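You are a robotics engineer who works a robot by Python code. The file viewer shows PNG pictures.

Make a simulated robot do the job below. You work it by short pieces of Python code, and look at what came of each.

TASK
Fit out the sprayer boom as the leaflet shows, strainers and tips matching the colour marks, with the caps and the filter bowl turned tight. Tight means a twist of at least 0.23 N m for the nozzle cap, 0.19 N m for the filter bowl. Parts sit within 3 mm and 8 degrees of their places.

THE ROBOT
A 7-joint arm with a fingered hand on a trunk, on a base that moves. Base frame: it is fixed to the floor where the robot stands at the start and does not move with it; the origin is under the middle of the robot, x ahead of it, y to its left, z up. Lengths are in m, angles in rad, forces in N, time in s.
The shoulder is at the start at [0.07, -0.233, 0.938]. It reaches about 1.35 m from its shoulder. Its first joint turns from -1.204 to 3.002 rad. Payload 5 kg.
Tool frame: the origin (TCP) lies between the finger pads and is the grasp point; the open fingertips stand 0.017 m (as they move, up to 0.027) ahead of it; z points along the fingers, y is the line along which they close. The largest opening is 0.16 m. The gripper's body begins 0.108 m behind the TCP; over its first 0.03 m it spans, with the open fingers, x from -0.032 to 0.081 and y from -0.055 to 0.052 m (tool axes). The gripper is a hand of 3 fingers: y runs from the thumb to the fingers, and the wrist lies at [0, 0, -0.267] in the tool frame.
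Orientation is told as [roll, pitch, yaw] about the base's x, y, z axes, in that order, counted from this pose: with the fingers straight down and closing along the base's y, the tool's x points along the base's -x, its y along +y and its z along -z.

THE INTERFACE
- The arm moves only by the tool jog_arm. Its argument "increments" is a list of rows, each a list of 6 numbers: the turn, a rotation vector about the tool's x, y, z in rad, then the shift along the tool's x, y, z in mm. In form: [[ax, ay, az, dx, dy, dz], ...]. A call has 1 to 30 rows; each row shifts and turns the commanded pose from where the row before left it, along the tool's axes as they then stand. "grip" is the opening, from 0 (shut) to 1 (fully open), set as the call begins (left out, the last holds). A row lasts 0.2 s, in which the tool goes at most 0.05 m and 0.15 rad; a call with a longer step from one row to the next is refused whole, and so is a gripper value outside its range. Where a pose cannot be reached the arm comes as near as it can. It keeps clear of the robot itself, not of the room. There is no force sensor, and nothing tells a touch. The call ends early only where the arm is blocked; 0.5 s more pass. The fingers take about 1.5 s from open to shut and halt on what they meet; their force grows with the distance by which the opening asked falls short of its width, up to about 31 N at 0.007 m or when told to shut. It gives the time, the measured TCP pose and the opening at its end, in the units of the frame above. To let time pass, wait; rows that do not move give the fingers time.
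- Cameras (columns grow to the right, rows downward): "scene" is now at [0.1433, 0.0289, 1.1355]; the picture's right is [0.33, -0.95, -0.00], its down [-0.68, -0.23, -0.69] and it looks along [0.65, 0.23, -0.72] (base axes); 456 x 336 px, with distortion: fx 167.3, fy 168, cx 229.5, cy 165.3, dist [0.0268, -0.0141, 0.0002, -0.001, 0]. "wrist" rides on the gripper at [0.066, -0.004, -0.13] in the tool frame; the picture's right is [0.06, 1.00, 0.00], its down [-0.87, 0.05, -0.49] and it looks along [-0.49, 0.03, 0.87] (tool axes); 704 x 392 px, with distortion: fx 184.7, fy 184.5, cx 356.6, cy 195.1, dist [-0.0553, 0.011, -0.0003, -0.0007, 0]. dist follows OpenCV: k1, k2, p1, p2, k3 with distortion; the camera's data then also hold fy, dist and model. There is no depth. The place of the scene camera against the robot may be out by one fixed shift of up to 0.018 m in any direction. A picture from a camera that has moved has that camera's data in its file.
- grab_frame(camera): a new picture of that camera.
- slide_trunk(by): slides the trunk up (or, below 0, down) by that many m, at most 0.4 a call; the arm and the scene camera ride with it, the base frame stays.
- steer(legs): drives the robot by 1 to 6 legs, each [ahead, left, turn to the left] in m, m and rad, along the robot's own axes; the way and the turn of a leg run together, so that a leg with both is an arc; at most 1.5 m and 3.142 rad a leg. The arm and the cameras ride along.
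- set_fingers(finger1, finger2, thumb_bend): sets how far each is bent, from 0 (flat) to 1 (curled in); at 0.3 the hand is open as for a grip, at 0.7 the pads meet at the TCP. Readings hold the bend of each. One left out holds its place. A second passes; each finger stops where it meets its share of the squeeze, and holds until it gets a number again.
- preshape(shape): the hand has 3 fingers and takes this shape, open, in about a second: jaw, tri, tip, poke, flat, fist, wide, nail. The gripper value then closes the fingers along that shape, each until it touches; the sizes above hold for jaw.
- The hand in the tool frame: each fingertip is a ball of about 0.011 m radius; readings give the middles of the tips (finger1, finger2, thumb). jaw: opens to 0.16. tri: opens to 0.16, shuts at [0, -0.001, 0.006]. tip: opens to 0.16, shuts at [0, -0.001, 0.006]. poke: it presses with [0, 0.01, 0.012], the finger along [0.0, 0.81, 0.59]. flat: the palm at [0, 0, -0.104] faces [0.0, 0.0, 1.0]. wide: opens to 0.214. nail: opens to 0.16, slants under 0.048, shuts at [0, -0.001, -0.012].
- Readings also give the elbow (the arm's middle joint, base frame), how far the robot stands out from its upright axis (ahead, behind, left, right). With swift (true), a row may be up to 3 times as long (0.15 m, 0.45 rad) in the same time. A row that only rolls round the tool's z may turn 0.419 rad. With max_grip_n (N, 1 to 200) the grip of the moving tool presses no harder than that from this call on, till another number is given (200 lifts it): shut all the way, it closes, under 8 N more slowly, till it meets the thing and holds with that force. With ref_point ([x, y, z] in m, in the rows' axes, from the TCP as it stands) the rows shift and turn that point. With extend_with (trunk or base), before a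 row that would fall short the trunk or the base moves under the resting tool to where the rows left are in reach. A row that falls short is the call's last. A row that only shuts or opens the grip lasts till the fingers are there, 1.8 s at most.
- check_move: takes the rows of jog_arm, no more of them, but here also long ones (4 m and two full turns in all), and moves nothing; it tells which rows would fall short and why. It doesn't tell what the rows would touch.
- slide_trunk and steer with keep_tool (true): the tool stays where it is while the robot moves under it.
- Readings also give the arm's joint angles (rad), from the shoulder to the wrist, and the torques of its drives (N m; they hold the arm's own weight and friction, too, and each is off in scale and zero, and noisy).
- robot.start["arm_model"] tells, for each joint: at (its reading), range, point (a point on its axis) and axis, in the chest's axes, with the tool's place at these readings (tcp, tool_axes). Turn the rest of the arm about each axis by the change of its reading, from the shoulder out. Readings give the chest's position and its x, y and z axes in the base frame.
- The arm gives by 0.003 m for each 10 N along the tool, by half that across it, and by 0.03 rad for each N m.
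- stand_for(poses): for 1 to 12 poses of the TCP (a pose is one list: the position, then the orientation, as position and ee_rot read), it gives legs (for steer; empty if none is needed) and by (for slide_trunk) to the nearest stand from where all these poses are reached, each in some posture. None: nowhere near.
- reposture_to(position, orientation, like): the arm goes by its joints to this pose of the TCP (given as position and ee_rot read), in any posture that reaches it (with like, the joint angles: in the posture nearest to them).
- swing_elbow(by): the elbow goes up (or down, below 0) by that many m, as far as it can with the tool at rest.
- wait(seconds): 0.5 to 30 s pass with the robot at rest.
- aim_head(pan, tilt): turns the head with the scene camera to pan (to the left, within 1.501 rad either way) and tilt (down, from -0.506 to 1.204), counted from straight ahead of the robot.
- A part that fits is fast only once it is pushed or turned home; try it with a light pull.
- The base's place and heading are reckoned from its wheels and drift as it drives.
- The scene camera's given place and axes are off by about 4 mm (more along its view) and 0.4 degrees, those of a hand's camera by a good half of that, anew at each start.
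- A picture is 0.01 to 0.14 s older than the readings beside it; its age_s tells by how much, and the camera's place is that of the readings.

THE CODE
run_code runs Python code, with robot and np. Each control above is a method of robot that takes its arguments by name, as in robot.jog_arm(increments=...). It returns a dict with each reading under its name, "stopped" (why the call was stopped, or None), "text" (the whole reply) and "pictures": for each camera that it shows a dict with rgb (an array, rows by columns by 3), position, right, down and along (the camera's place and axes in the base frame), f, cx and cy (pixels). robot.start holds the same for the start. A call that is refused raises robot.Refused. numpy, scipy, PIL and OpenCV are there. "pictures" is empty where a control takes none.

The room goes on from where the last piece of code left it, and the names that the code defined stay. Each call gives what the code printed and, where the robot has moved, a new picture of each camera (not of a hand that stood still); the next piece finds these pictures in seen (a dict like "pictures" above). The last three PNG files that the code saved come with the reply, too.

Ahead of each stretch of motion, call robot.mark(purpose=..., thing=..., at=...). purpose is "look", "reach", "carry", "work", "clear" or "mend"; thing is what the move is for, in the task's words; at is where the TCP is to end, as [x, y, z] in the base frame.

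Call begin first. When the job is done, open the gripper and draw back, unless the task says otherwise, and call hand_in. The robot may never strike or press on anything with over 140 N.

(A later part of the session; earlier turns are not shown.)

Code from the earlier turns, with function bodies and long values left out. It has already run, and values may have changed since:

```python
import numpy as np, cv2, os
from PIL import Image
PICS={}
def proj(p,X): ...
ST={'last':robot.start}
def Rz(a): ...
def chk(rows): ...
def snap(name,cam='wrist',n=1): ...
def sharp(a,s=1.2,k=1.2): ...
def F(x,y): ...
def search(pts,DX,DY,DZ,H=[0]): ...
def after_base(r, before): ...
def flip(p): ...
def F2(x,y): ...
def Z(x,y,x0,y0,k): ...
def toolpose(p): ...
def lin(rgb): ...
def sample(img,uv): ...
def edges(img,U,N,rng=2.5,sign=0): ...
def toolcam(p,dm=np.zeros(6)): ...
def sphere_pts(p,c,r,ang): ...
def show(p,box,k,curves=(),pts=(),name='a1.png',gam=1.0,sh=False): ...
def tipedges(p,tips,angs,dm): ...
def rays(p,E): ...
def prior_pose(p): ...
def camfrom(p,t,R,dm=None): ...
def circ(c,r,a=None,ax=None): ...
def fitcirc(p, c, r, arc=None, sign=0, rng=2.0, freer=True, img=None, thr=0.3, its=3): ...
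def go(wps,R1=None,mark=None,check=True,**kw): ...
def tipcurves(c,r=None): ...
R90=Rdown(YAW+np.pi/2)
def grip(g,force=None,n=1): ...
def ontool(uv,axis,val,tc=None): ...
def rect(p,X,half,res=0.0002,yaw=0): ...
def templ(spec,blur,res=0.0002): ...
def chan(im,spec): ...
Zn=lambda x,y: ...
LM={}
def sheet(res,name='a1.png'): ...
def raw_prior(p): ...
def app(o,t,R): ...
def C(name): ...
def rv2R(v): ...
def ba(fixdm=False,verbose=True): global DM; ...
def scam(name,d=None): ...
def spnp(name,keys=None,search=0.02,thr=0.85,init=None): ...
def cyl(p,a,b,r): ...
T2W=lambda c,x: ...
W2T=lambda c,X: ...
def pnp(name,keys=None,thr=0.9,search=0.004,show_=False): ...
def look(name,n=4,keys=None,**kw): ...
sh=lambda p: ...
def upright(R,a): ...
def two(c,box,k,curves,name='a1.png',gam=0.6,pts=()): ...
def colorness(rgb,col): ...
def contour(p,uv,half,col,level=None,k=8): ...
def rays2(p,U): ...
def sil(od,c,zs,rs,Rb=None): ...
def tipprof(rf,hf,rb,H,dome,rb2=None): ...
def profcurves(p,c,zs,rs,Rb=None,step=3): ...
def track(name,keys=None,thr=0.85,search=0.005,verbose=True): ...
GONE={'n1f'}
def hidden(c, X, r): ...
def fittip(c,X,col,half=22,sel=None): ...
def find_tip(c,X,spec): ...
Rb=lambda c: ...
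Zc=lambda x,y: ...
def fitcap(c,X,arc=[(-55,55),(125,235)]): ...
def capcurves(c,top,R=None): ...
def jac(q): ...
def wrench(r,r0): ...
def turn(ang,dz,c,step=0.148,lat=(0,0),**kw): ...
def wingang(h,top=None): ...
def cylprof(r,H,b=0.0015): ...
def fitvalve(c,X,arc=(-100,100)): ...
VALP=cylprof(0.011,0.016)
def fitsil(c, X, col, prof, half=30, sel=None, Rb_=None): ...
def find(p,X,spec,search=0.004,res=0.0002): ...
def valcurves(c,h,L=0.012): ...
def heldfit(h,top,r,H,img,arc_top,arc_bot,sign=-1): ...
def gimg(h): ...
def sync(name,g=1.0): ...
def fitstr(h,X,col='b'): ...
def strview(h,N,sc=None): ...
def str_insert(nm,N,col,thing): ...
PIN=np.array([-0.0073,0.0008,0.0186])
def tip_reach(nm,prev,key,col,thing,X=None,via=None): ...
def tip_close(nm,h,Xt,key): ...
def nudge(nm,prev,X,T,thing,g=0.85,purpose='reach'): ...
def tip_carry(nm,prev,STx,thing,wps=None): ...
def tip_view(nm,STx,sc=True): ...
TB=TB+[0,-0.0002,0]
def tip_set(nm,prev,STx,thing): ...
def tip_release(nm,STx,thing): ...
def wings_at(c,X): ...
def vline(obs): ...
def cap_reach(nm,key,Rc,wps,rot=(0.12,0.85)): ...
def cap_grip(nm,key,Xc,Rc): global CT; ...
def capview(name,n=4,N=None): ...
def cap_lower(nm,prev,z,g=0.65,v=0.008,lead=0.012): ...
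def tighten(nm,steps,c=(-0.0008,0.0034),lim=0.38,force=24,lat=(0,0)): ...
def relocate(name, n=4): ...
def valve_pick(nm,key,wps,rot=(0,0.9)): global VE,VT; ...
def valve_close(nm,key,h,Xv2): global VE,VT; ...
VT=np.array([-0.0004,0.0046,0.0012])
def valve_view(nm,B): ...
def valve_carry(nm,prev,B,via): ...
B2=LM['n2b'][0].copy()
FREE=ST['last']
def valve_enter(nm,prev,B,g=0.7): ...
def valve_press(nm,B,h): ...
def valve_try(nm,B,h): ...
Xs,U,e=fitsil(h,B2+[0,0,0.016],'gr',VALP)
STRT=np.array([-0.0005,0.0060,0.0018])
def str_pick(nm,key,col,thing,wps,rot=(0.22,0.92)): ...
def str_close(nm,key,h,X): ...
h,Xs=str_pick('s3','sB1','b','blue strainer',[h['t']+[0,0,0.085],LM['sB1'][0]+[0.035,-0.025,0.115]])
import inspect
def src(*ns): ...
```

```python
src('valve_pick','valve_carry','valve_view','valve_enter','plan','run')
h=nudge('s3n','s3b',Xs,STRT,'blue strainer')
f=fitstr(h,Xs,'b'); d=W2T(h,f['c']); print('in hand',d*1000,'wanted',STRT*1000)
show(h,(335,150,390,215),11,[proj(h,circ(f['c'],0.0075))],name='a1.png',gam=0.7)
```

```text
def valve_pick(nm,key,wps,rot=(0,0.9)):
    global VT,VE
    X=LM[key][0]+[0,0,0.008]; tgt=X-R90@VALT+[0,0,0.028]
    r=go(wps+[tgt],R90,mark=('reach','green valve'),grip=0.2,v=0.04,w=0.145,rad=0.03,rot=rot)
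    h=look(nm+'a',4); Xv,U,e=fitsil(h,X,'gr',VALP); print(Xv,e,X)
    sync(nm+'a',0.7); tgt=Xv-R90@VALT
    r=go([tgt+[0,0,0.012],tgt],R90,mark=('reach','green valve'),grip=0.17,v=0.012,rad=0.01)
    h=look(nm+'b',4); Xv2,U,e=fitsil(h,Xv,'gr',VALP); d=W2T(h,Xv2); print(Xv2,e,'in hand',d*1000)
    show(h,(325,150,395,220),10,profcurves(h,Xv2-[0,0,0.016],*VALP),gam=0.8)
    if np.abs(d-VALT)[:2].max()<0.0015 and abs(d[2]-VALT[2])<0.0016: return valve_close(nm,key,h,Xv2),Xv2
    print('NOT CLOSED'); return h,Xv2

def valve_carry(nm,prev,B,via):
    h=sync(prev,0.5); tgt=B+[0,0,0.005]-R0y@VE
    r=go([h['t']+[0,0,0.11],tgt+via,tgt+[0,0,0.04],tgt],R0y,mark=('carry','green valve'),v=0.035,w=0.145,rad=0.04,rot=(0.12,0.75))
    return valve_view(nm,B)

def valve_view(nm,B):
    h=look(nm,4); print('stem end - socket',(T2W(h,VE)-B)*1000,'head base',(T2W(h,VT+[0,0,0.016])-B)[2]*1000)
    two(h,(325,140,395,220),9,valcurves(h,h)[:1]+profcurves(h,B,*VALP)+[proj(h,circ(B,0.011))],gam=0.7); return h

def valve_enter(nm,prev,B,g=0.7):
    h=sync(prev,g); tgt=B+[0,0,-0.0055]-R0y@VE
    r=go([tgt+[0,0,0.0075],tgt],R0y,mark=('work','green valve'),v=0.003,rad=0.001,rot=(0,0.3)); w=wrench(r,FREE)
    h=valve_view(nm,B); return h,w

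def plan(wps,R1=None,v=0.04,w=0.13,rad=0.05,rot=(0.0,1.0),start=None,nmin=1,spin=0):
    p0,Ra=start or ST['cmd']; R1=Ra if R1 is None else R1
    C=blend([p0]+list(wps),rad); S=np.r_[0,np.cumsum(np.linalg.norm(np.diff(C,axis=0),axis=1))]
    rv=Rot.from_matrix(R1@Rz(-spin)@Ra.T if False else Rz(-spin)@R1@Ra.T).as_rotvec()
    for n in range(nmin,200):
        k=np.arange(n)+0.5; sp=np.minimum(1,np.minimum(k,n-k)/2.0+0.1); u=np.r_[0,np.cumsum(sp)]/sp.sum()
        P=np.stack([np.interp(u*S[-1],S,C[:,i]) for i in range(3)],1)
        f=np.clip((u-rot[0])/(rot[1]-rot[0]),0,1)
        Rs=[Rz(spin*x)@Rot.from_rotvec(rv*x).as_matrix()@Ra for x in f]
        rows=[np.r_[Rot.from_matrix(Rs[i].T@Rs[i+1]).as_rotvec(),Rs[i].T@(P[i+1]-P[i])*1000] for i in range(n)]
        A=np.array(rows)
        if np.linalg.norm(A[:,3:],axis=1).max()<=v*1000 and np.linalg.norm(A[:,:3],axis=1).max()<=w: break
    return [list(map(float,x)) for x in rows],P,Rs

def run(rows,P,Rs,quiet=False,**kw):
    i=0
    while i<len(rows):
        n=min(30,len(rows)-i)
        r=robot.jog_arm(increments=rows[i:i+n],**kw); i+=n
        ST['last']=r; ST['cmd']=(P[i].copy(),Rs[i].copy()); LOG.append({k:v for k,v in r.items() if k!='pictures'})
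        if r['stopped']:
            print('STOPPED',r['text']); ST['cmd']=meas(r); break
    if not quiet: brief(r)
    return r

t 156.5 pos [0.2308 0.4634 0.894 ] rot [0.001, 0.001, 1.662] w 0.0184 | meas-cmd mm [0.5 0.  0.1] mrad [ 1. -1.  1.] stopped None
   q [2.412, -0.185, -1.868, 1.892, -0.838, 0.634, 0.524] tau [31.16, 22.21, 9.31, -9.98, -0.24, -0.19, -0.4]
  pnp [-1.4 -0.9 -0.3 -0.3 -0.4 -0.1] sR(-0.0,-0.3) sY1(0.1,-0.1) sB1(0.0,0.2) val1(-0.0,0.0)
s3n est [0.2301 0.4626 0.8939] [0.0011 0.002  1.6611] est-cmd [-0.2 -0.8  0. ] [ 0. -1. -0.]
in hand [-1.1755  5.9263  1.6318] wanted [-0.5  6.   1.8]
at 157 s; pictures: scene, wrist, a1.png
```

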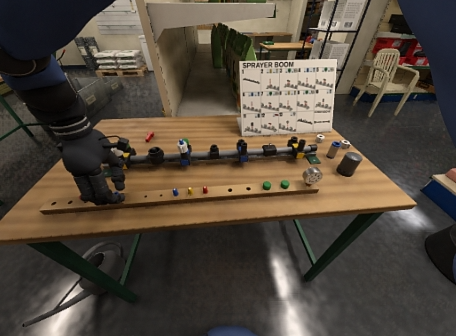

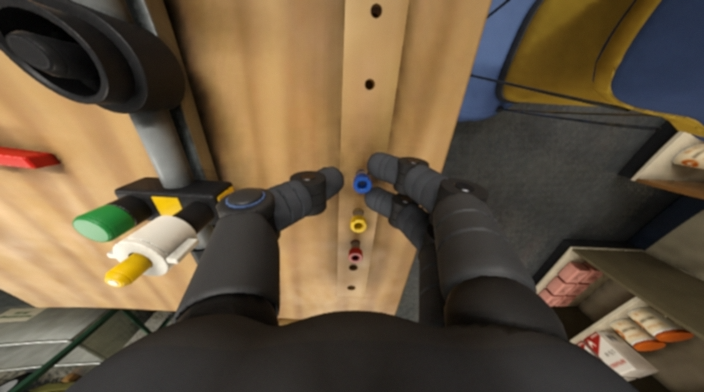

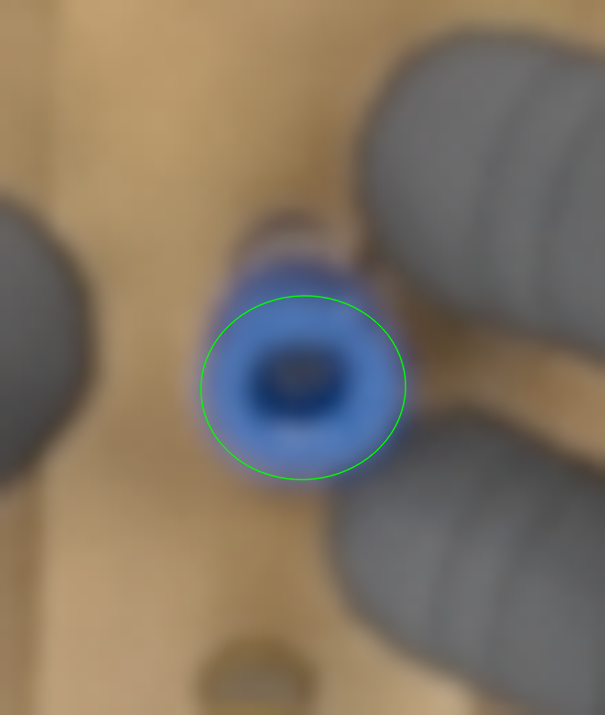

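```python
h=str_close('s3','sB1',h,f['c'])
f=fitstr(h,f['c'],'b'); print(W2T(h,f['c'])*1000, f['r'], f['rms'])
```

```text
t 157.8 pos [0.2309 0.4634 0.894 ] rot [0.001, 0.001, 1.662] w 0.002 | meas-cmd mm [0.6 0.  0.1] mrad [ 1. -1.  1.] stopped None
   q [2.412, -0.185, -1.869, 1.892, -0.838, 0.634, 0.524] tau [30.48, 21.4, 8.91, -10.19, -0.16, -0.18, -0.45]
   tips [[0.015, 0.01, 0.0059], [-0.0145, 0.0147, 0.0064], [0.0, -0.0114, 0.0043]] [0.7, 0.69, 0.7]
  pnp [-1.4 -1.2 -0.3 -0.2 -0.6  0.5] sR(-0.0,-0.2) sY1(0.2,-0.0) val1(-0.0,0.1)
s3c est [0.2302 0.4623 0.894 ] [0.0011 0.002  1.6615] est-cmd [-0.1 -1.   0.1] [ 1. -1. -0.]
[-1.0543  6.0611  1.6694] 0.007127515696038797 0.27831478473356003
at 158 s; pictures: scene, wrist, a1.png
```

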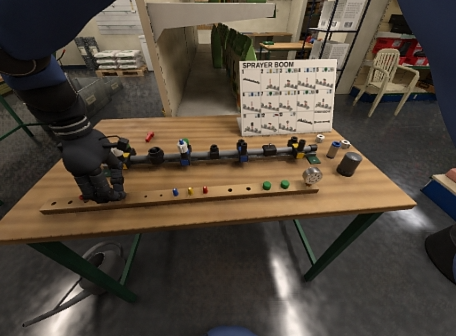

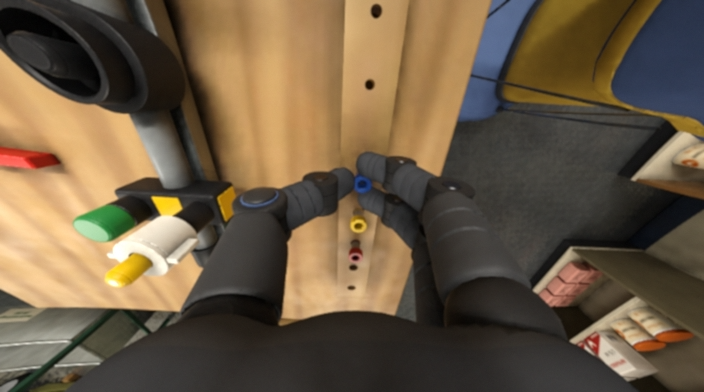

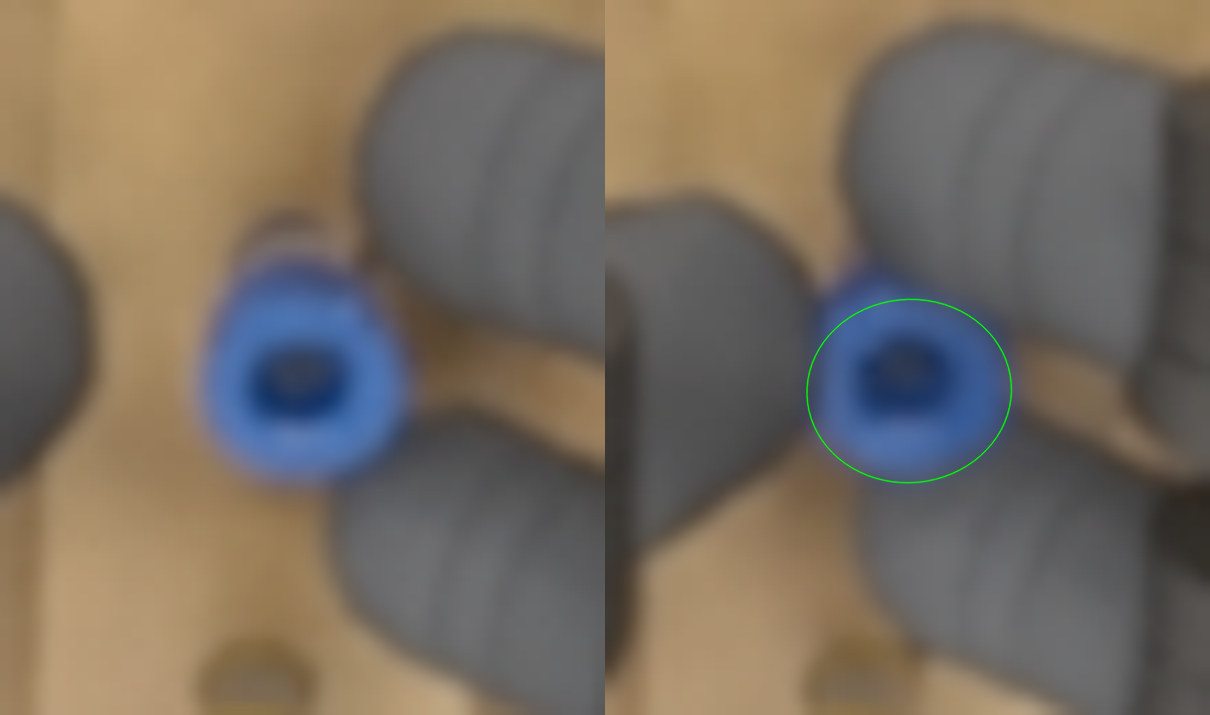

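```python
top=np.array([-0.0008,0.0058,0.0016]); END=np.array([-0.0001,0.0036,0.0376]); Rt=upright(R90,END-top)
h=sync('s3c',0.5); N=LM['n3f'][0].copy()
tgt=N+[0,0,0.007]-Rt@END
r=go([h['t']+[0,0,0.075],tgt+[-0.035,0.06,0.028],tgt+[0,0,0.016],tgt],Rt,mark=('carry','blue strainer'),v=0.035,rad=0.03,rot=(0.2,0.8))
GONE.add('n3f'); h=look('s3d',4); print('end - bore',(T2W(h,END)-N)*1000)
f=fitstr(h,T2W(h,top),'b'); print('top in hand',W2T(h,f['c'])*1000)
strview(h,N,'s3sc')
```

```text
t 161.4 pos [0.3949 0.1023 0.9832] rot [0.059, -0.026, 1.656] w 0.0008 | meas-cmd mm [ 1.9 -1.  -1.4] mrad [ 7. -1.  1.] stopped None
   q [2.522, 0.368, -2.197, 1.988, -0.99, 0.77, -0.108] tau [35.41, -0.77, 9.78, -10.58, -0.23, -0.07, -0.41]
  pnp [-2.1 -0.5 -0.6  0.5 -0.4  0.9] n3b(0.3,0.3) gp(0.1,-0.1) g4(-0.3,-0.2) lab3(0.1,-0.2) val2(-0.1,0.2)
s3d est [0.3938 0.1024 0.9829] [ 0.0589 -0.0263  1.6566] est-cmd [ 0.9 -1.  -1.7] [ 7. -2.  1.]
end - bore [ 0.9124 -0.7038  5.2448]
top in hand [-0.8633  6.8225  1.662 ]
s3sc [13.4 -0.4 -0.8 -1.  -1.  -3.7] screwL(0.1,-0.1) sR(-0.0,0.1) sY1(-0.0,-0.0) n4b(-0.1,0.0) screwR(-0.1,-0.3) capA(0.2,0.2)
at 161 s; pictures: scene, wrist, a1.png, a2.png
```

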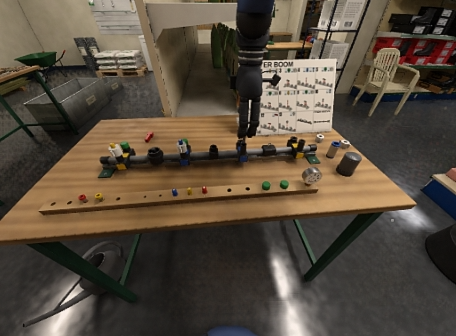

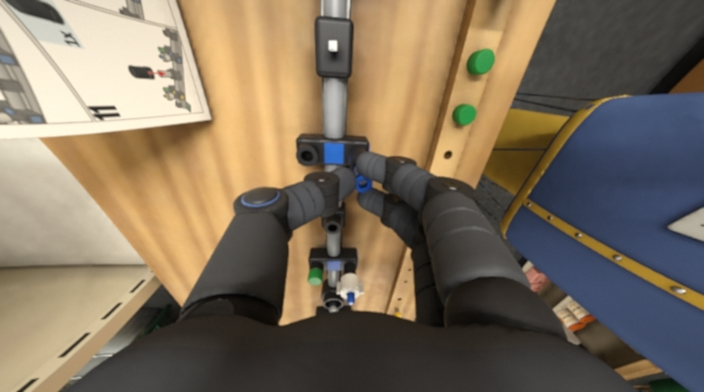

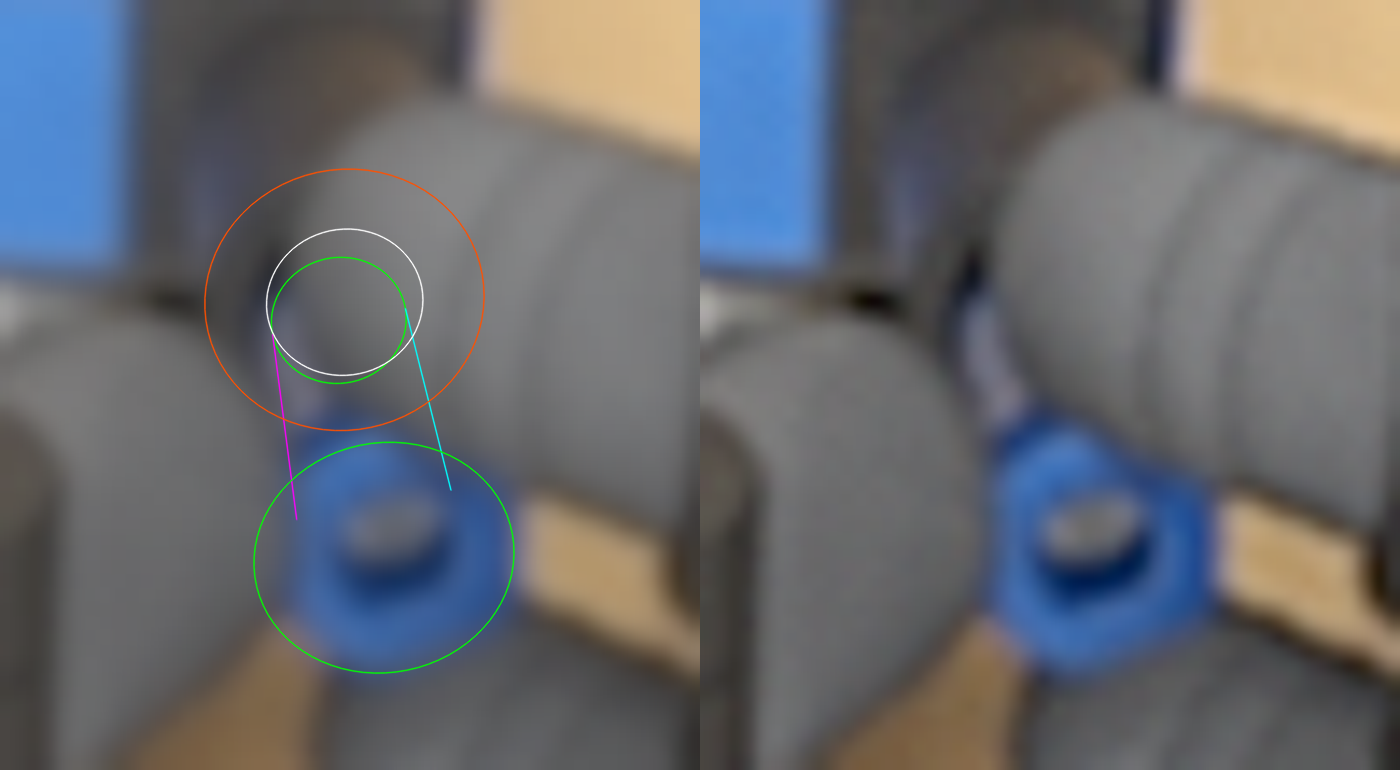

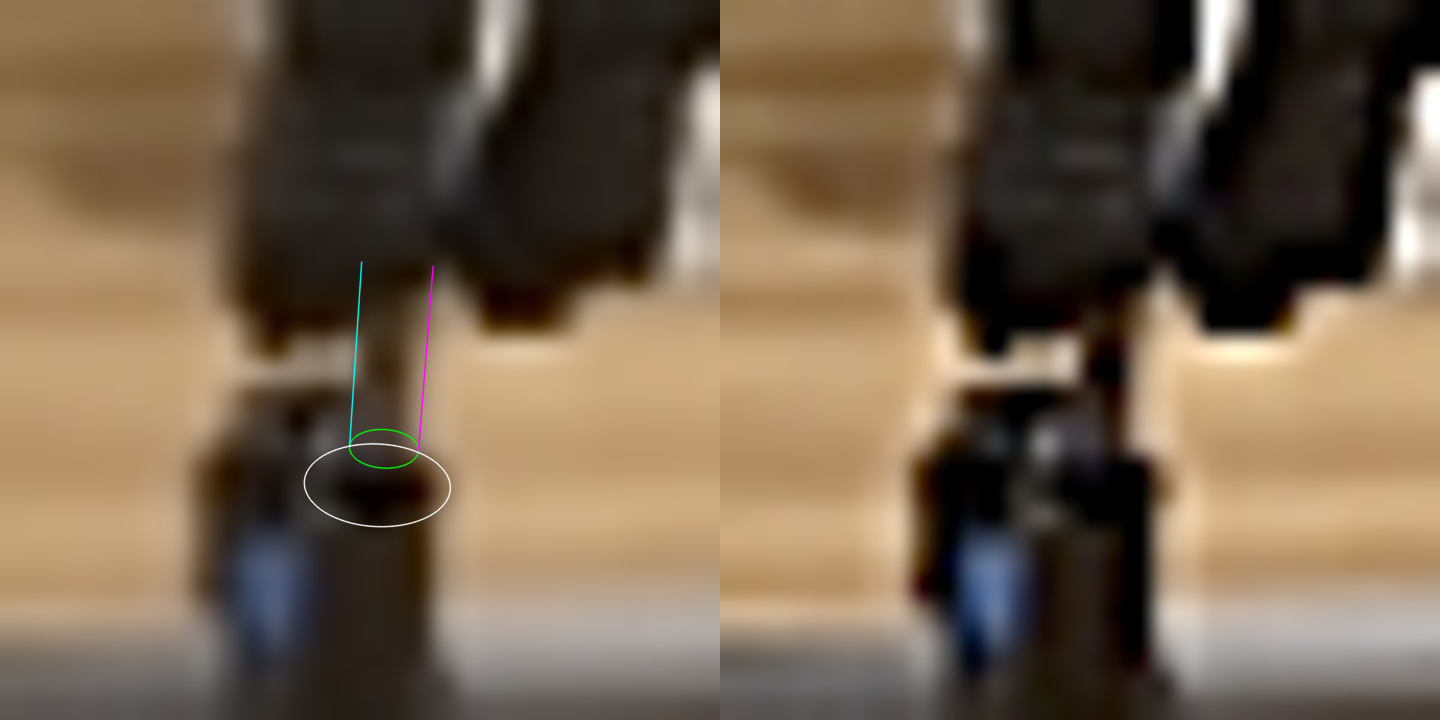

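```python
print([k for k in PICS if k.startswith('s')])
ims=[]
for n in [k for k in PICS if k in('s2d','s2e','s2f','s3d')]:
    c=C(n); sh=cyl(c,T2W(c,top+(END-top)*0.2),T2W(c,END),0.0047)[1:]
    ims.append(show(c,(345,155,378,197),12,sh[:2],name=None,gam=0.6)); print(n,PICS[n]['r']['fingertips'])
Image.fromarray(np.hstack(ims)).save('a1.png')
```

```text
['s0', 's1', 's2', 's2a', 's2b', 's2c', 's2d', 's2dS', 's2e', 's2f', 's2g', 's3a', 's3b', 's3n', 's3c', 's3d', 's3sc']
s2d [[0.015, 0.0096, 0.0066], [-0.0148, 0.013, 0.0057], [0.0001, -0.0106, 0.0058]]
s2e [[0.015, 0.0096, 0.0066], [-0.0148, 0.013, 0.0057], [0.0001, -0.0106, 0.0058]]
s2f [[0.015, 0.0096, 0.0066], [-0.0148, 0.013, 0.0057], [0.0001, -0.0106, 0.0058]]
s3d [[0.015, 0.01, 0.0059], [-0.0154, 0.0122, 0.007], [0.0001, -0.01, 0.0037]]
at 161 s; pictures: a1.png
```

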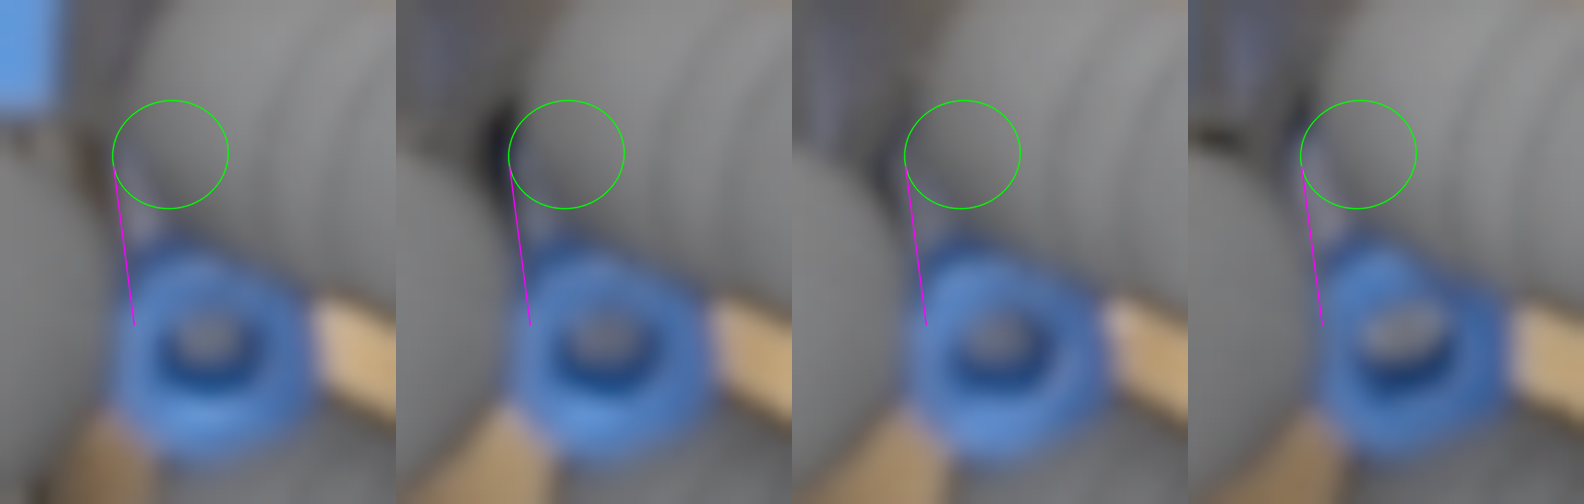

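```python
top=np.array([-0.0007,0.0063,0.0017]); END=np.array([0.0001,0.0025,0.0374]); Rt=upright(R90,END-top)
h=sync('s3d',0.85); tgt=N+[0,0,0.002]-Rt@END
r=go([tgt],Rt,mark=('carry','blue strainer'),v=0.003,nmin=3)
h=look('s3e',4); print('end - bore',(T2W(h,END)-N)*1000)
strview(h,N,'s3sd')
```

```text
t 162.5 pos [0.3933 0.1033 0.98  ] rot [0.103, -0.022, 1.653] w 0.0008 | meas-cmd mm [-0.2 -0.2  0.8] mrad [-0. -3. -2.] stopped None
   q [2.508, 0.356, -2.204, 1.965, -1.002, 0.812, -0.126] tau [35.9, 0.23, 10.11, -10.51, -0.09, -0.11, -0.44]
  pnp [-1.3 -1.8 -1.  -0.2 -0.2  1.6] n3b(0.3,0.4) gp(-0.0,-0.0) g4(-0.2,-0.3) lab3(0.1,-0.2)
s3e est [0.3925 0.1029 0.9794] [ 0.1039 -0.0221  1.6546] est-cmd [-1.  -0.6  0.1] [-0. -2. -0.]
end - bore [-0.9434 -0.588   2.1064]
s3sd [13.4 -0.7 -0.6 -0.6 -1.  -3.2] screwL(0.0,-0.1) sR(-0.0,0.1) sY1(0.0,-0.1) n4b(-0.1,0.0) screwR(-0.1,-0.2) capA(0.3,0.2)
at 162 s; pictures: scene, wrist, a1.png, a2.png
```

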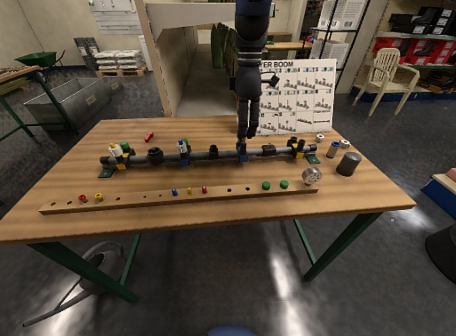

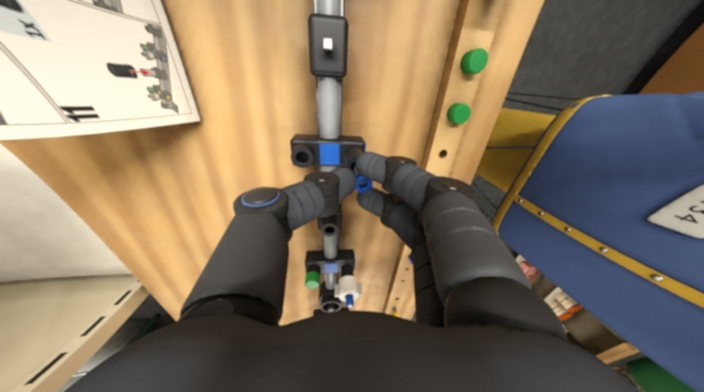

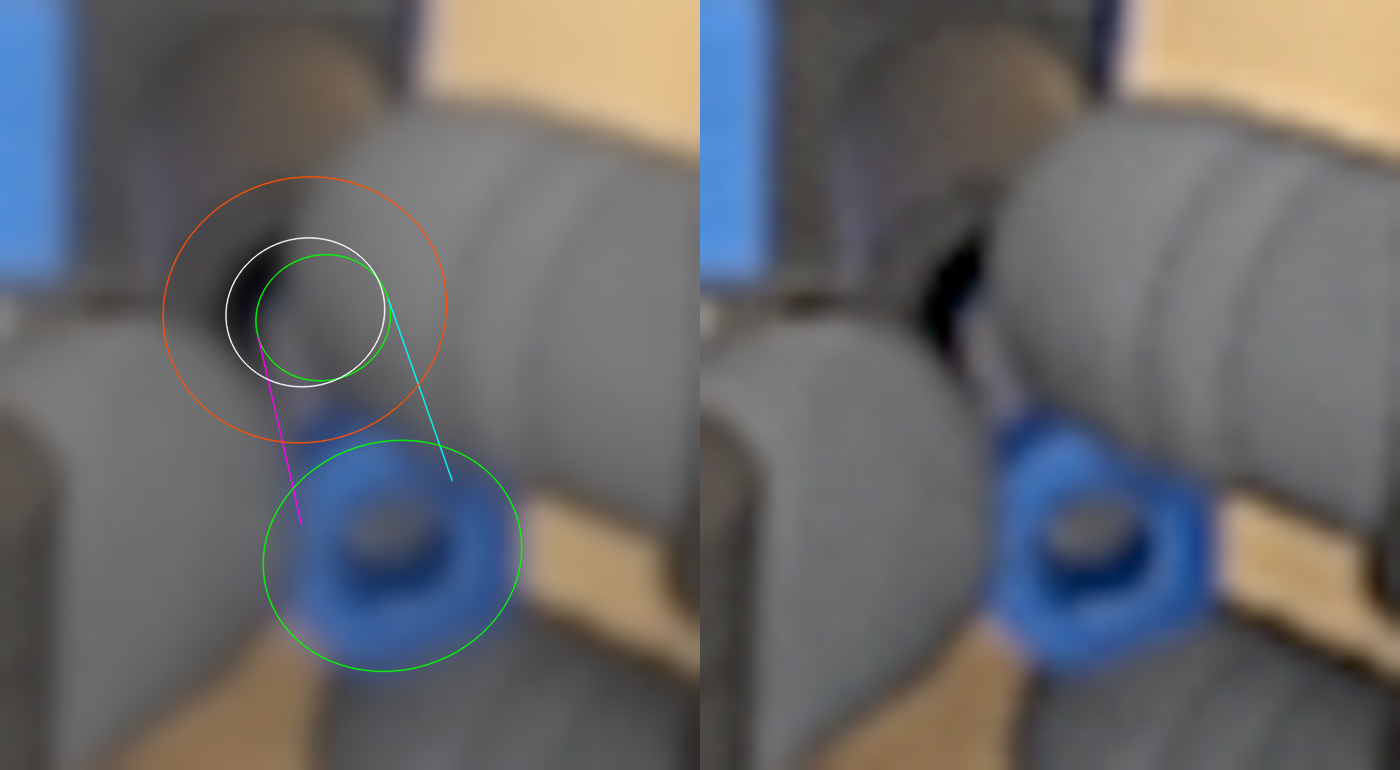

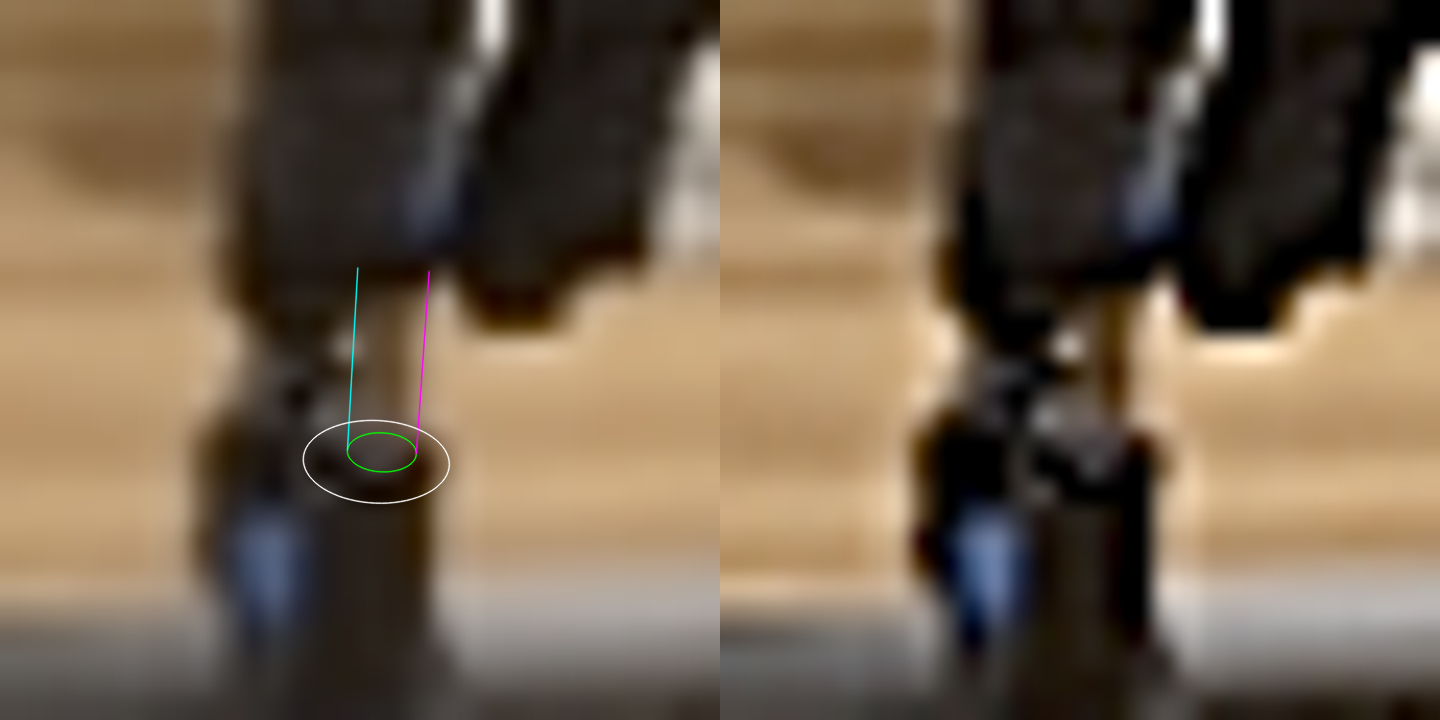

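```python
sync('s3e',0.8); f=str_insert('s3',N,'b','blue strainer')
```

```text
t 163.7 pos [0.3927 0.1023 0.9699] rot [0.105, -0.021, 1.653] w 0.0008 | meas-cmd mm [-0.8 -1.2 -0.3] mrad [-1. -1. -2.] stopped None
   q [2.498, 0.356, -2.203, 1.97, -0.997, 0.796, -0.119] tau [35.44, 0.09, 9.99, -10.19, -0.09, 0.08, -0.43]
  pnp [-1.   0.2  1.1  0.7  0.  -0.2] n3b(0.2,0.2) gp(0.1,-0.0) lab3(-0.0,-0.3) val2(-0.2,0.4)
s3f est [0.3923 0.1038 0.9714] [ 0.1044 -0.0215  1.653 ] est-cmd [-1.2  0.3  1.1] [-1. -2. -2.]
end - bore [-1.1836  0.2715 -5.8747]
top [-0.0001  0.0064  0.0017] [-0.0007  0.0063  0.0017]
t 165.1 pos [0.3945 0.103  0.9582] rot [0.105, -0.021, 1.653] w 0.0008 | meas-cmd mm [ 1.  -0.5  2.5] mrad [-1. -1. -2.] stopped None
   q [2.477, 0.358, -2.203, 1.979, -0.991, 0.771, -0.112] tau [35.81, -0.08, 9.57, -9.75, 0.06, -0.09, -0.48]
t 166.2 pos [0.3945 0.1031 0.9579] rot [0.105, -0.021, 1.655] w 0.0259 | meas-cmd mm [ 1.  -0.4  2.2] mrad [-1. -1.  0.] stopped None
   q [2.477, 0.358, -2.203, 1.981, -0.99, 0.77, -0.112] tau [36.3, -0.06, 9.99, -10.24, -0.14, 0.03, -0.45]
   tips [[0.0154, 0.0236, 0.0062], [-0.0154, 0.0228, 0.0058], [-0.0001, -0.0237, 0.0048]] [0.64, 0.64, 0.63]
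  pnp [-1.2 -0.1 -1.2  0.1 -0.5  1.5] n3b(0.5,0.1) gp(0.0,0.0) g3(-0.2,0.0) g4(-0.1,-0.3)
s3g est [0.3934 0.1036 0.9564] [ 0.1047 -0.0209  1.6563] est-cmd [-0.2  0.2  0.7] [-1. -1.  2.]
seated top - tube [ 0.9299 -0.1432  8.    ] 0.007899328846129702 0.13740104383154902
at 166 s; pictures: scene, wrist, a1.png, a2.png
```

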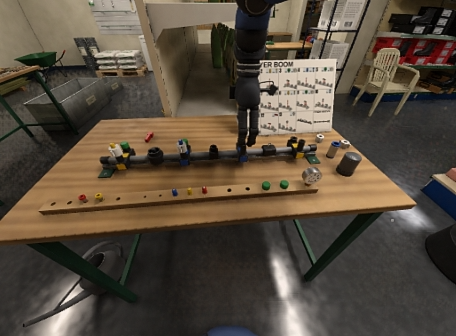

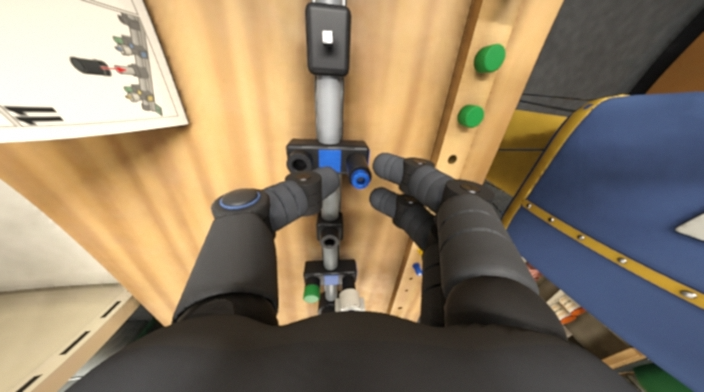

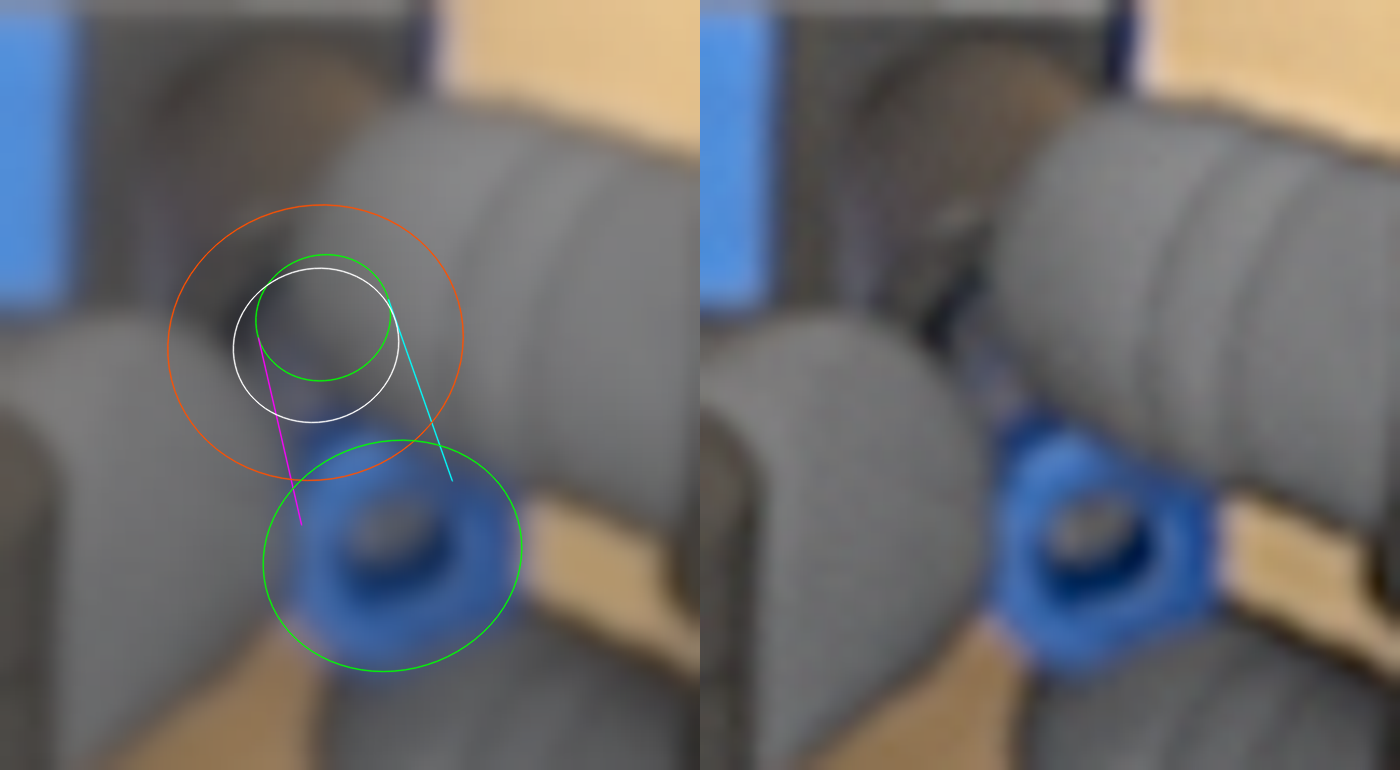

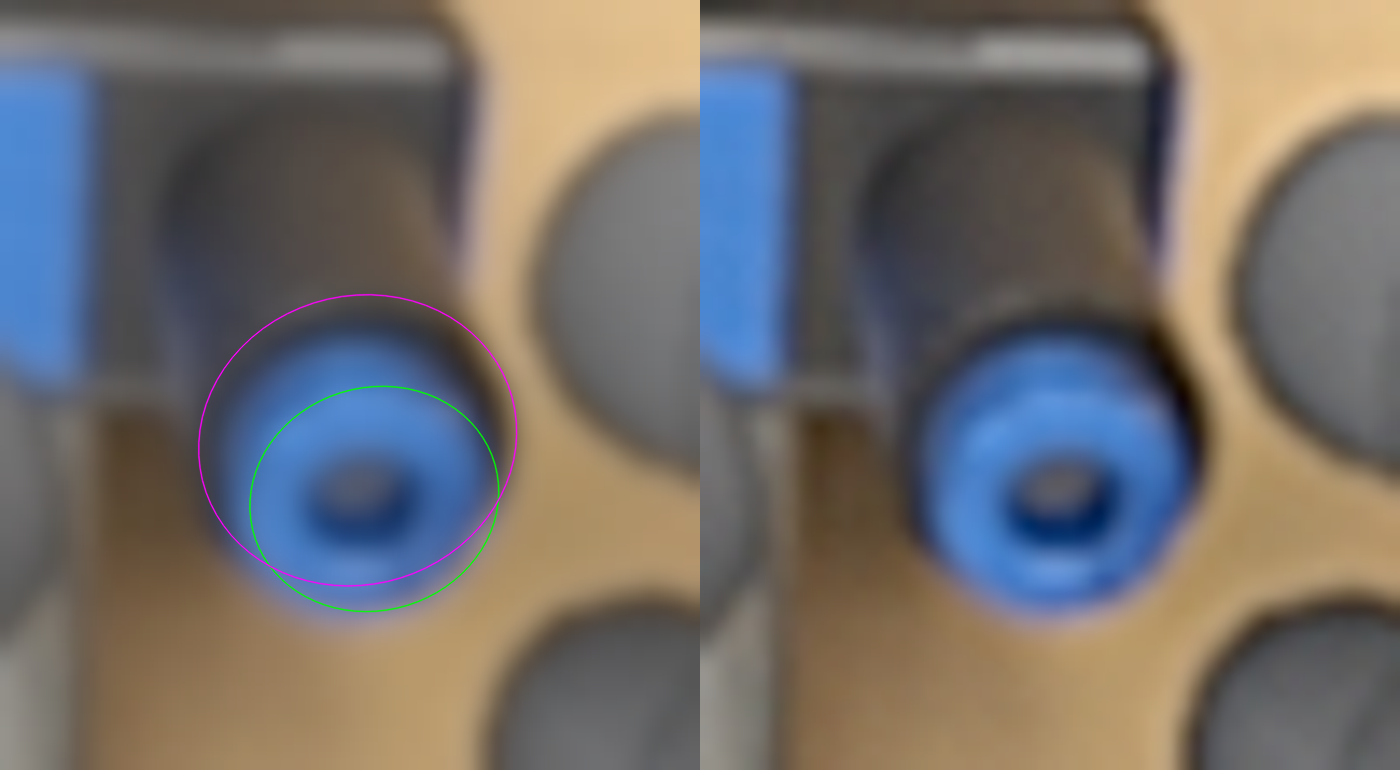

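```python
ST3=f['c'].copy(); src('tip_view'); print(PIN,TB)
h,Xt=tip_reach('t3','s3g','tB1','b','blue tip',via=np.array([0.30,0.22,0.975]))
```

```text
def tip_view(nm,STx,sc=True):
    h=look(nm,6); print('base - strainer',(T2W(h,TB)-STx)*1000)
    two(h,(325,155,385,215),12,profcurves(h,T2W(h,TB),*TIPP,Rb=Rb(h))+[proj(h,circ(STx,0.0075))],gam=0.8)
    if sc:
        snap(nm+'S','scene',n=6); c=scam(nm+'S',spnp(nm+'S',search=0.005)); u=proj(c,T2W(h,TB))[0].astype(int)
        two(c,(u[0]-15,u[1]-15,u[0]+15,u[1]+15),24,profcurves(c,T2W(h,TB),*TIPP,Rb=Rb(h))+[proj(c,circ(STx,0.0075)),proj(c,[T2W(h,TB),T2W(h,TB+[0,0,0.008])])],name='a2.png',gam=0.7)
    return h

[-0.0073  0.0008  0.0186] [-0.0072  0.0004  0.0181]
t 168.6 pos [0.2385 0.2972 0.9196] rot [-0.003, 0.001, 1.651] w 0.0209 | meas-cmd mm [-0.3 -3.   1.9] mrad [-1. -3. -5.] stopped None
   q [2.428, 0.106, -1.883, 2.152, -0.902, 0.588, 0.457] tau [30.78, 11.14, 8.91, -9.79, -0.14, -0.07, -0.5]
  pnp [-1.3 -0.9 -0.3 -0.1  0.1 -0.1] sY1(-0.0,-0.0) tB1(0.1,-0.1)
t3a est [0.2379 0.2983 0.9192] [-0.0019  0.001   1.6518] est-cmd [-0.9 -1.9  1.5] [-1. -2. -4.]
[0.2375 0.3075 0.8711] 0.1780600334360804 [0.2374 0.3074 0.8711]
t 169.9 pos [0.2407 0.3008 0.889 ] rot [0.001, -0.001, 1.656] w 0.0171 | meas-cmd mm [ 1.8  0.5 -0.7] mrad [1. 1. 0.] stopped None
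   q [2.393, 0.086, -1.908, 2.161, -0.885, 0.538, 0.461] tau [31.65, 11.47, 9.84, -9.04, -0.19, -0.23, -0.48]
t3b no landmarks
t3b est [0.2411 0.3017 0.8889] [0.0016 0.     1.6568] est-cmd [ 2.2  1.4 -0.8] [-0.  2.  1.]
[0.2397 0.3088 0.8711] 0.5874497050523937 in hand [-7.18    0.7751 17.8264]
at 170 s; pictures: scene, wrist, a1.png
```

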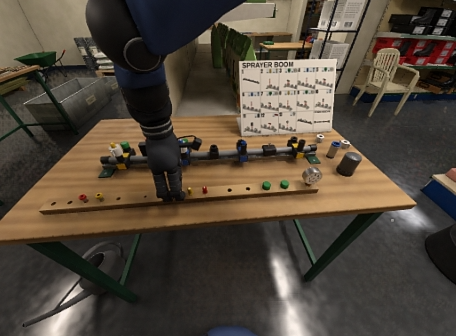

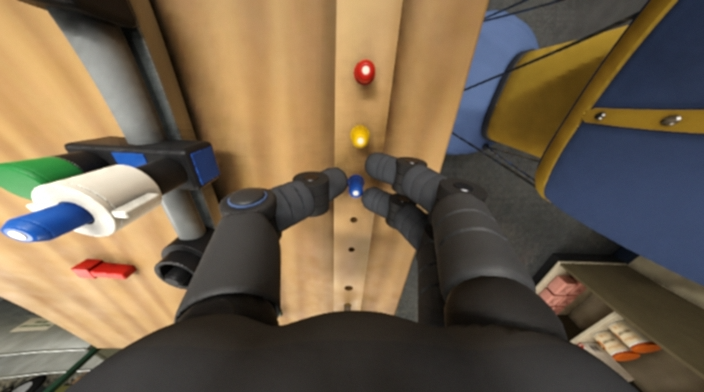

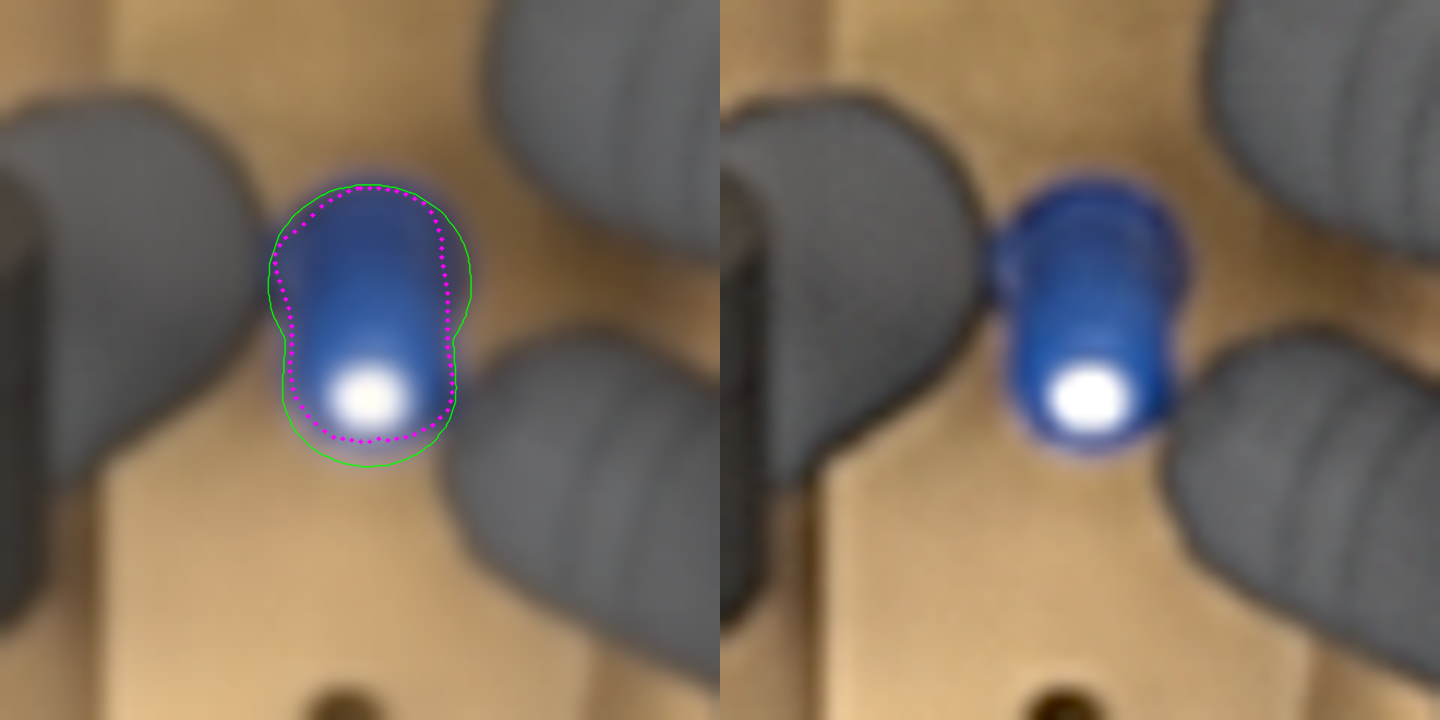

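```python
h=tip_close('t3',h,Xt,'tB1'); TB=W2T(h,Xt); print('TB',TB*1000)
Xt2,U,e=fittip(h,Xt,'b'); print(W2T(h,Xt2)*1000,e)
```

```text
t 171.0 pos [0.2411 0.301  0.8889] rot [0.001, -0.002, 1.655] w 0.0023 | meas-cmd mm [ 2.2  0.7 -0.8] mrad [ 2.  1. -1.] stopped None
   q [2.391, 0.086, -1.908, 2.161, -0.885, 0.538, 0.463] tau [32.35, 11.25, 9.46, -8.75, -0.31, -0.04, -0.43]
   tips [[0.0151, 0.0077, 0.0053], [-0.0148, 0.0139, 0.0071], [0.0002, -0.0121, 0.0036]] [0.71, 0.68, 0.69]
t3d no landmarks
t3d est [0.2415 0.3019 0.8888] [ 0.0019 -0.001   1.6551] est-cmd [ 2.6  1.6 -0.9] [ 1.  2. -1.]
TB [-6.9653  1.1886 17.7213]
[-7.0826  2.0617 17.723 ] 1.3547852088972552
at 171 s; pictures: scene, wrist, a1.png
```

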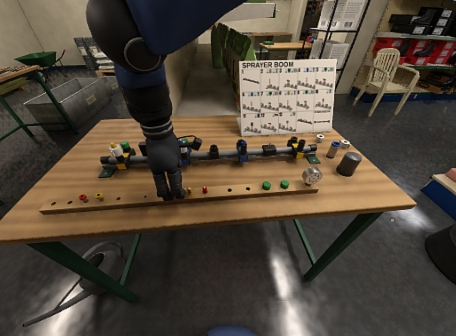

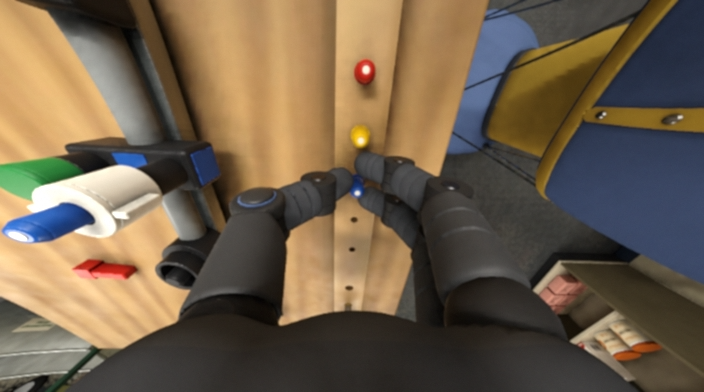

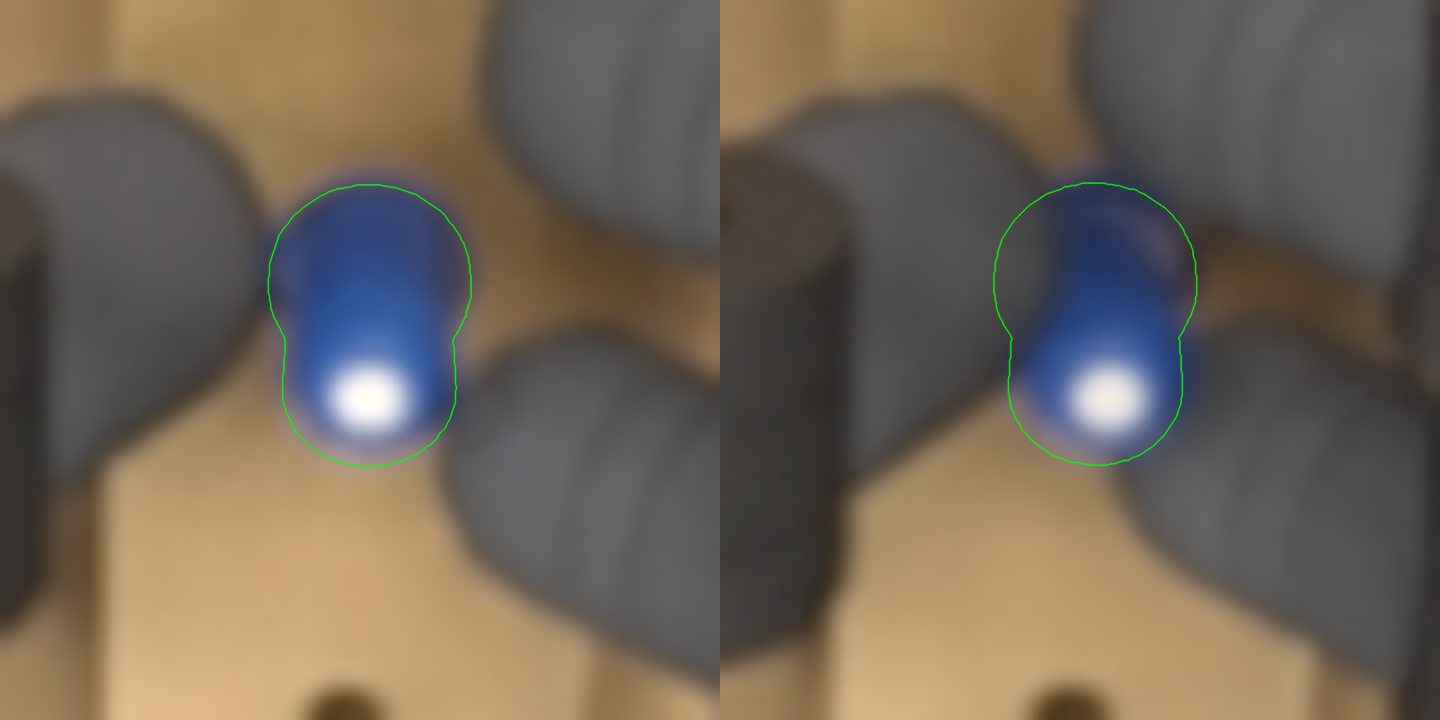

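```python
h=tip_carry('t3e','t3d',ST3,'blue tip'); print(ST['last']['fingertips'])
```

```text
t 174.3 pos [0.3889 0.0971 0.9779] rot [0.001, -0.002, 1.655] w 0.0026 | meas-cmd mm [-0.9  0.4 -0.1] mrad [ 2.  1. -1.] stopped None
   q [2.52, 0.386, -2.168, 2.035, -1.018, 0.693, -0.086] tau [33.51, -1.92, 9.98, -10.19, -0.17, -0.17, -0.41]
  pnp [-0.8 -0.4 -0.7 -0.1 -0.3  2.8] n3b(0.2,0.1) gp(-0.1,0.0) g3(-0.2,-0.1) g4(-0.1,-0.3) lab3(0.2,0.2)
t3e est [0.3891 0.0974 0.9773] [ 0.0025 -0.002   1.658 ] est-cmd [-0.6  0.7 -0.7] [2. 3. 2.]
base - strainer [-0.6996  0.7393 11.2864]
t3eS [13.8  2.3 -0.8 -3.7 -0.2 -5.4] lab1(-1.2,0.2) screwL(0.2,-0.3) sR(-0.1,0.0) sY1(0.0,-0.0) n4b(-0.1,-0.0) screwR(-0.0,-0.2) capA(0.2,0.2)
[[0.0148, 0.0069, 0.005], [-0.0152, 0.0129, 0.0063], [0.0002, -0.0121, 0.0036]]
at 174 s; pictures: scene, wrist, a1.png, a2.png
```

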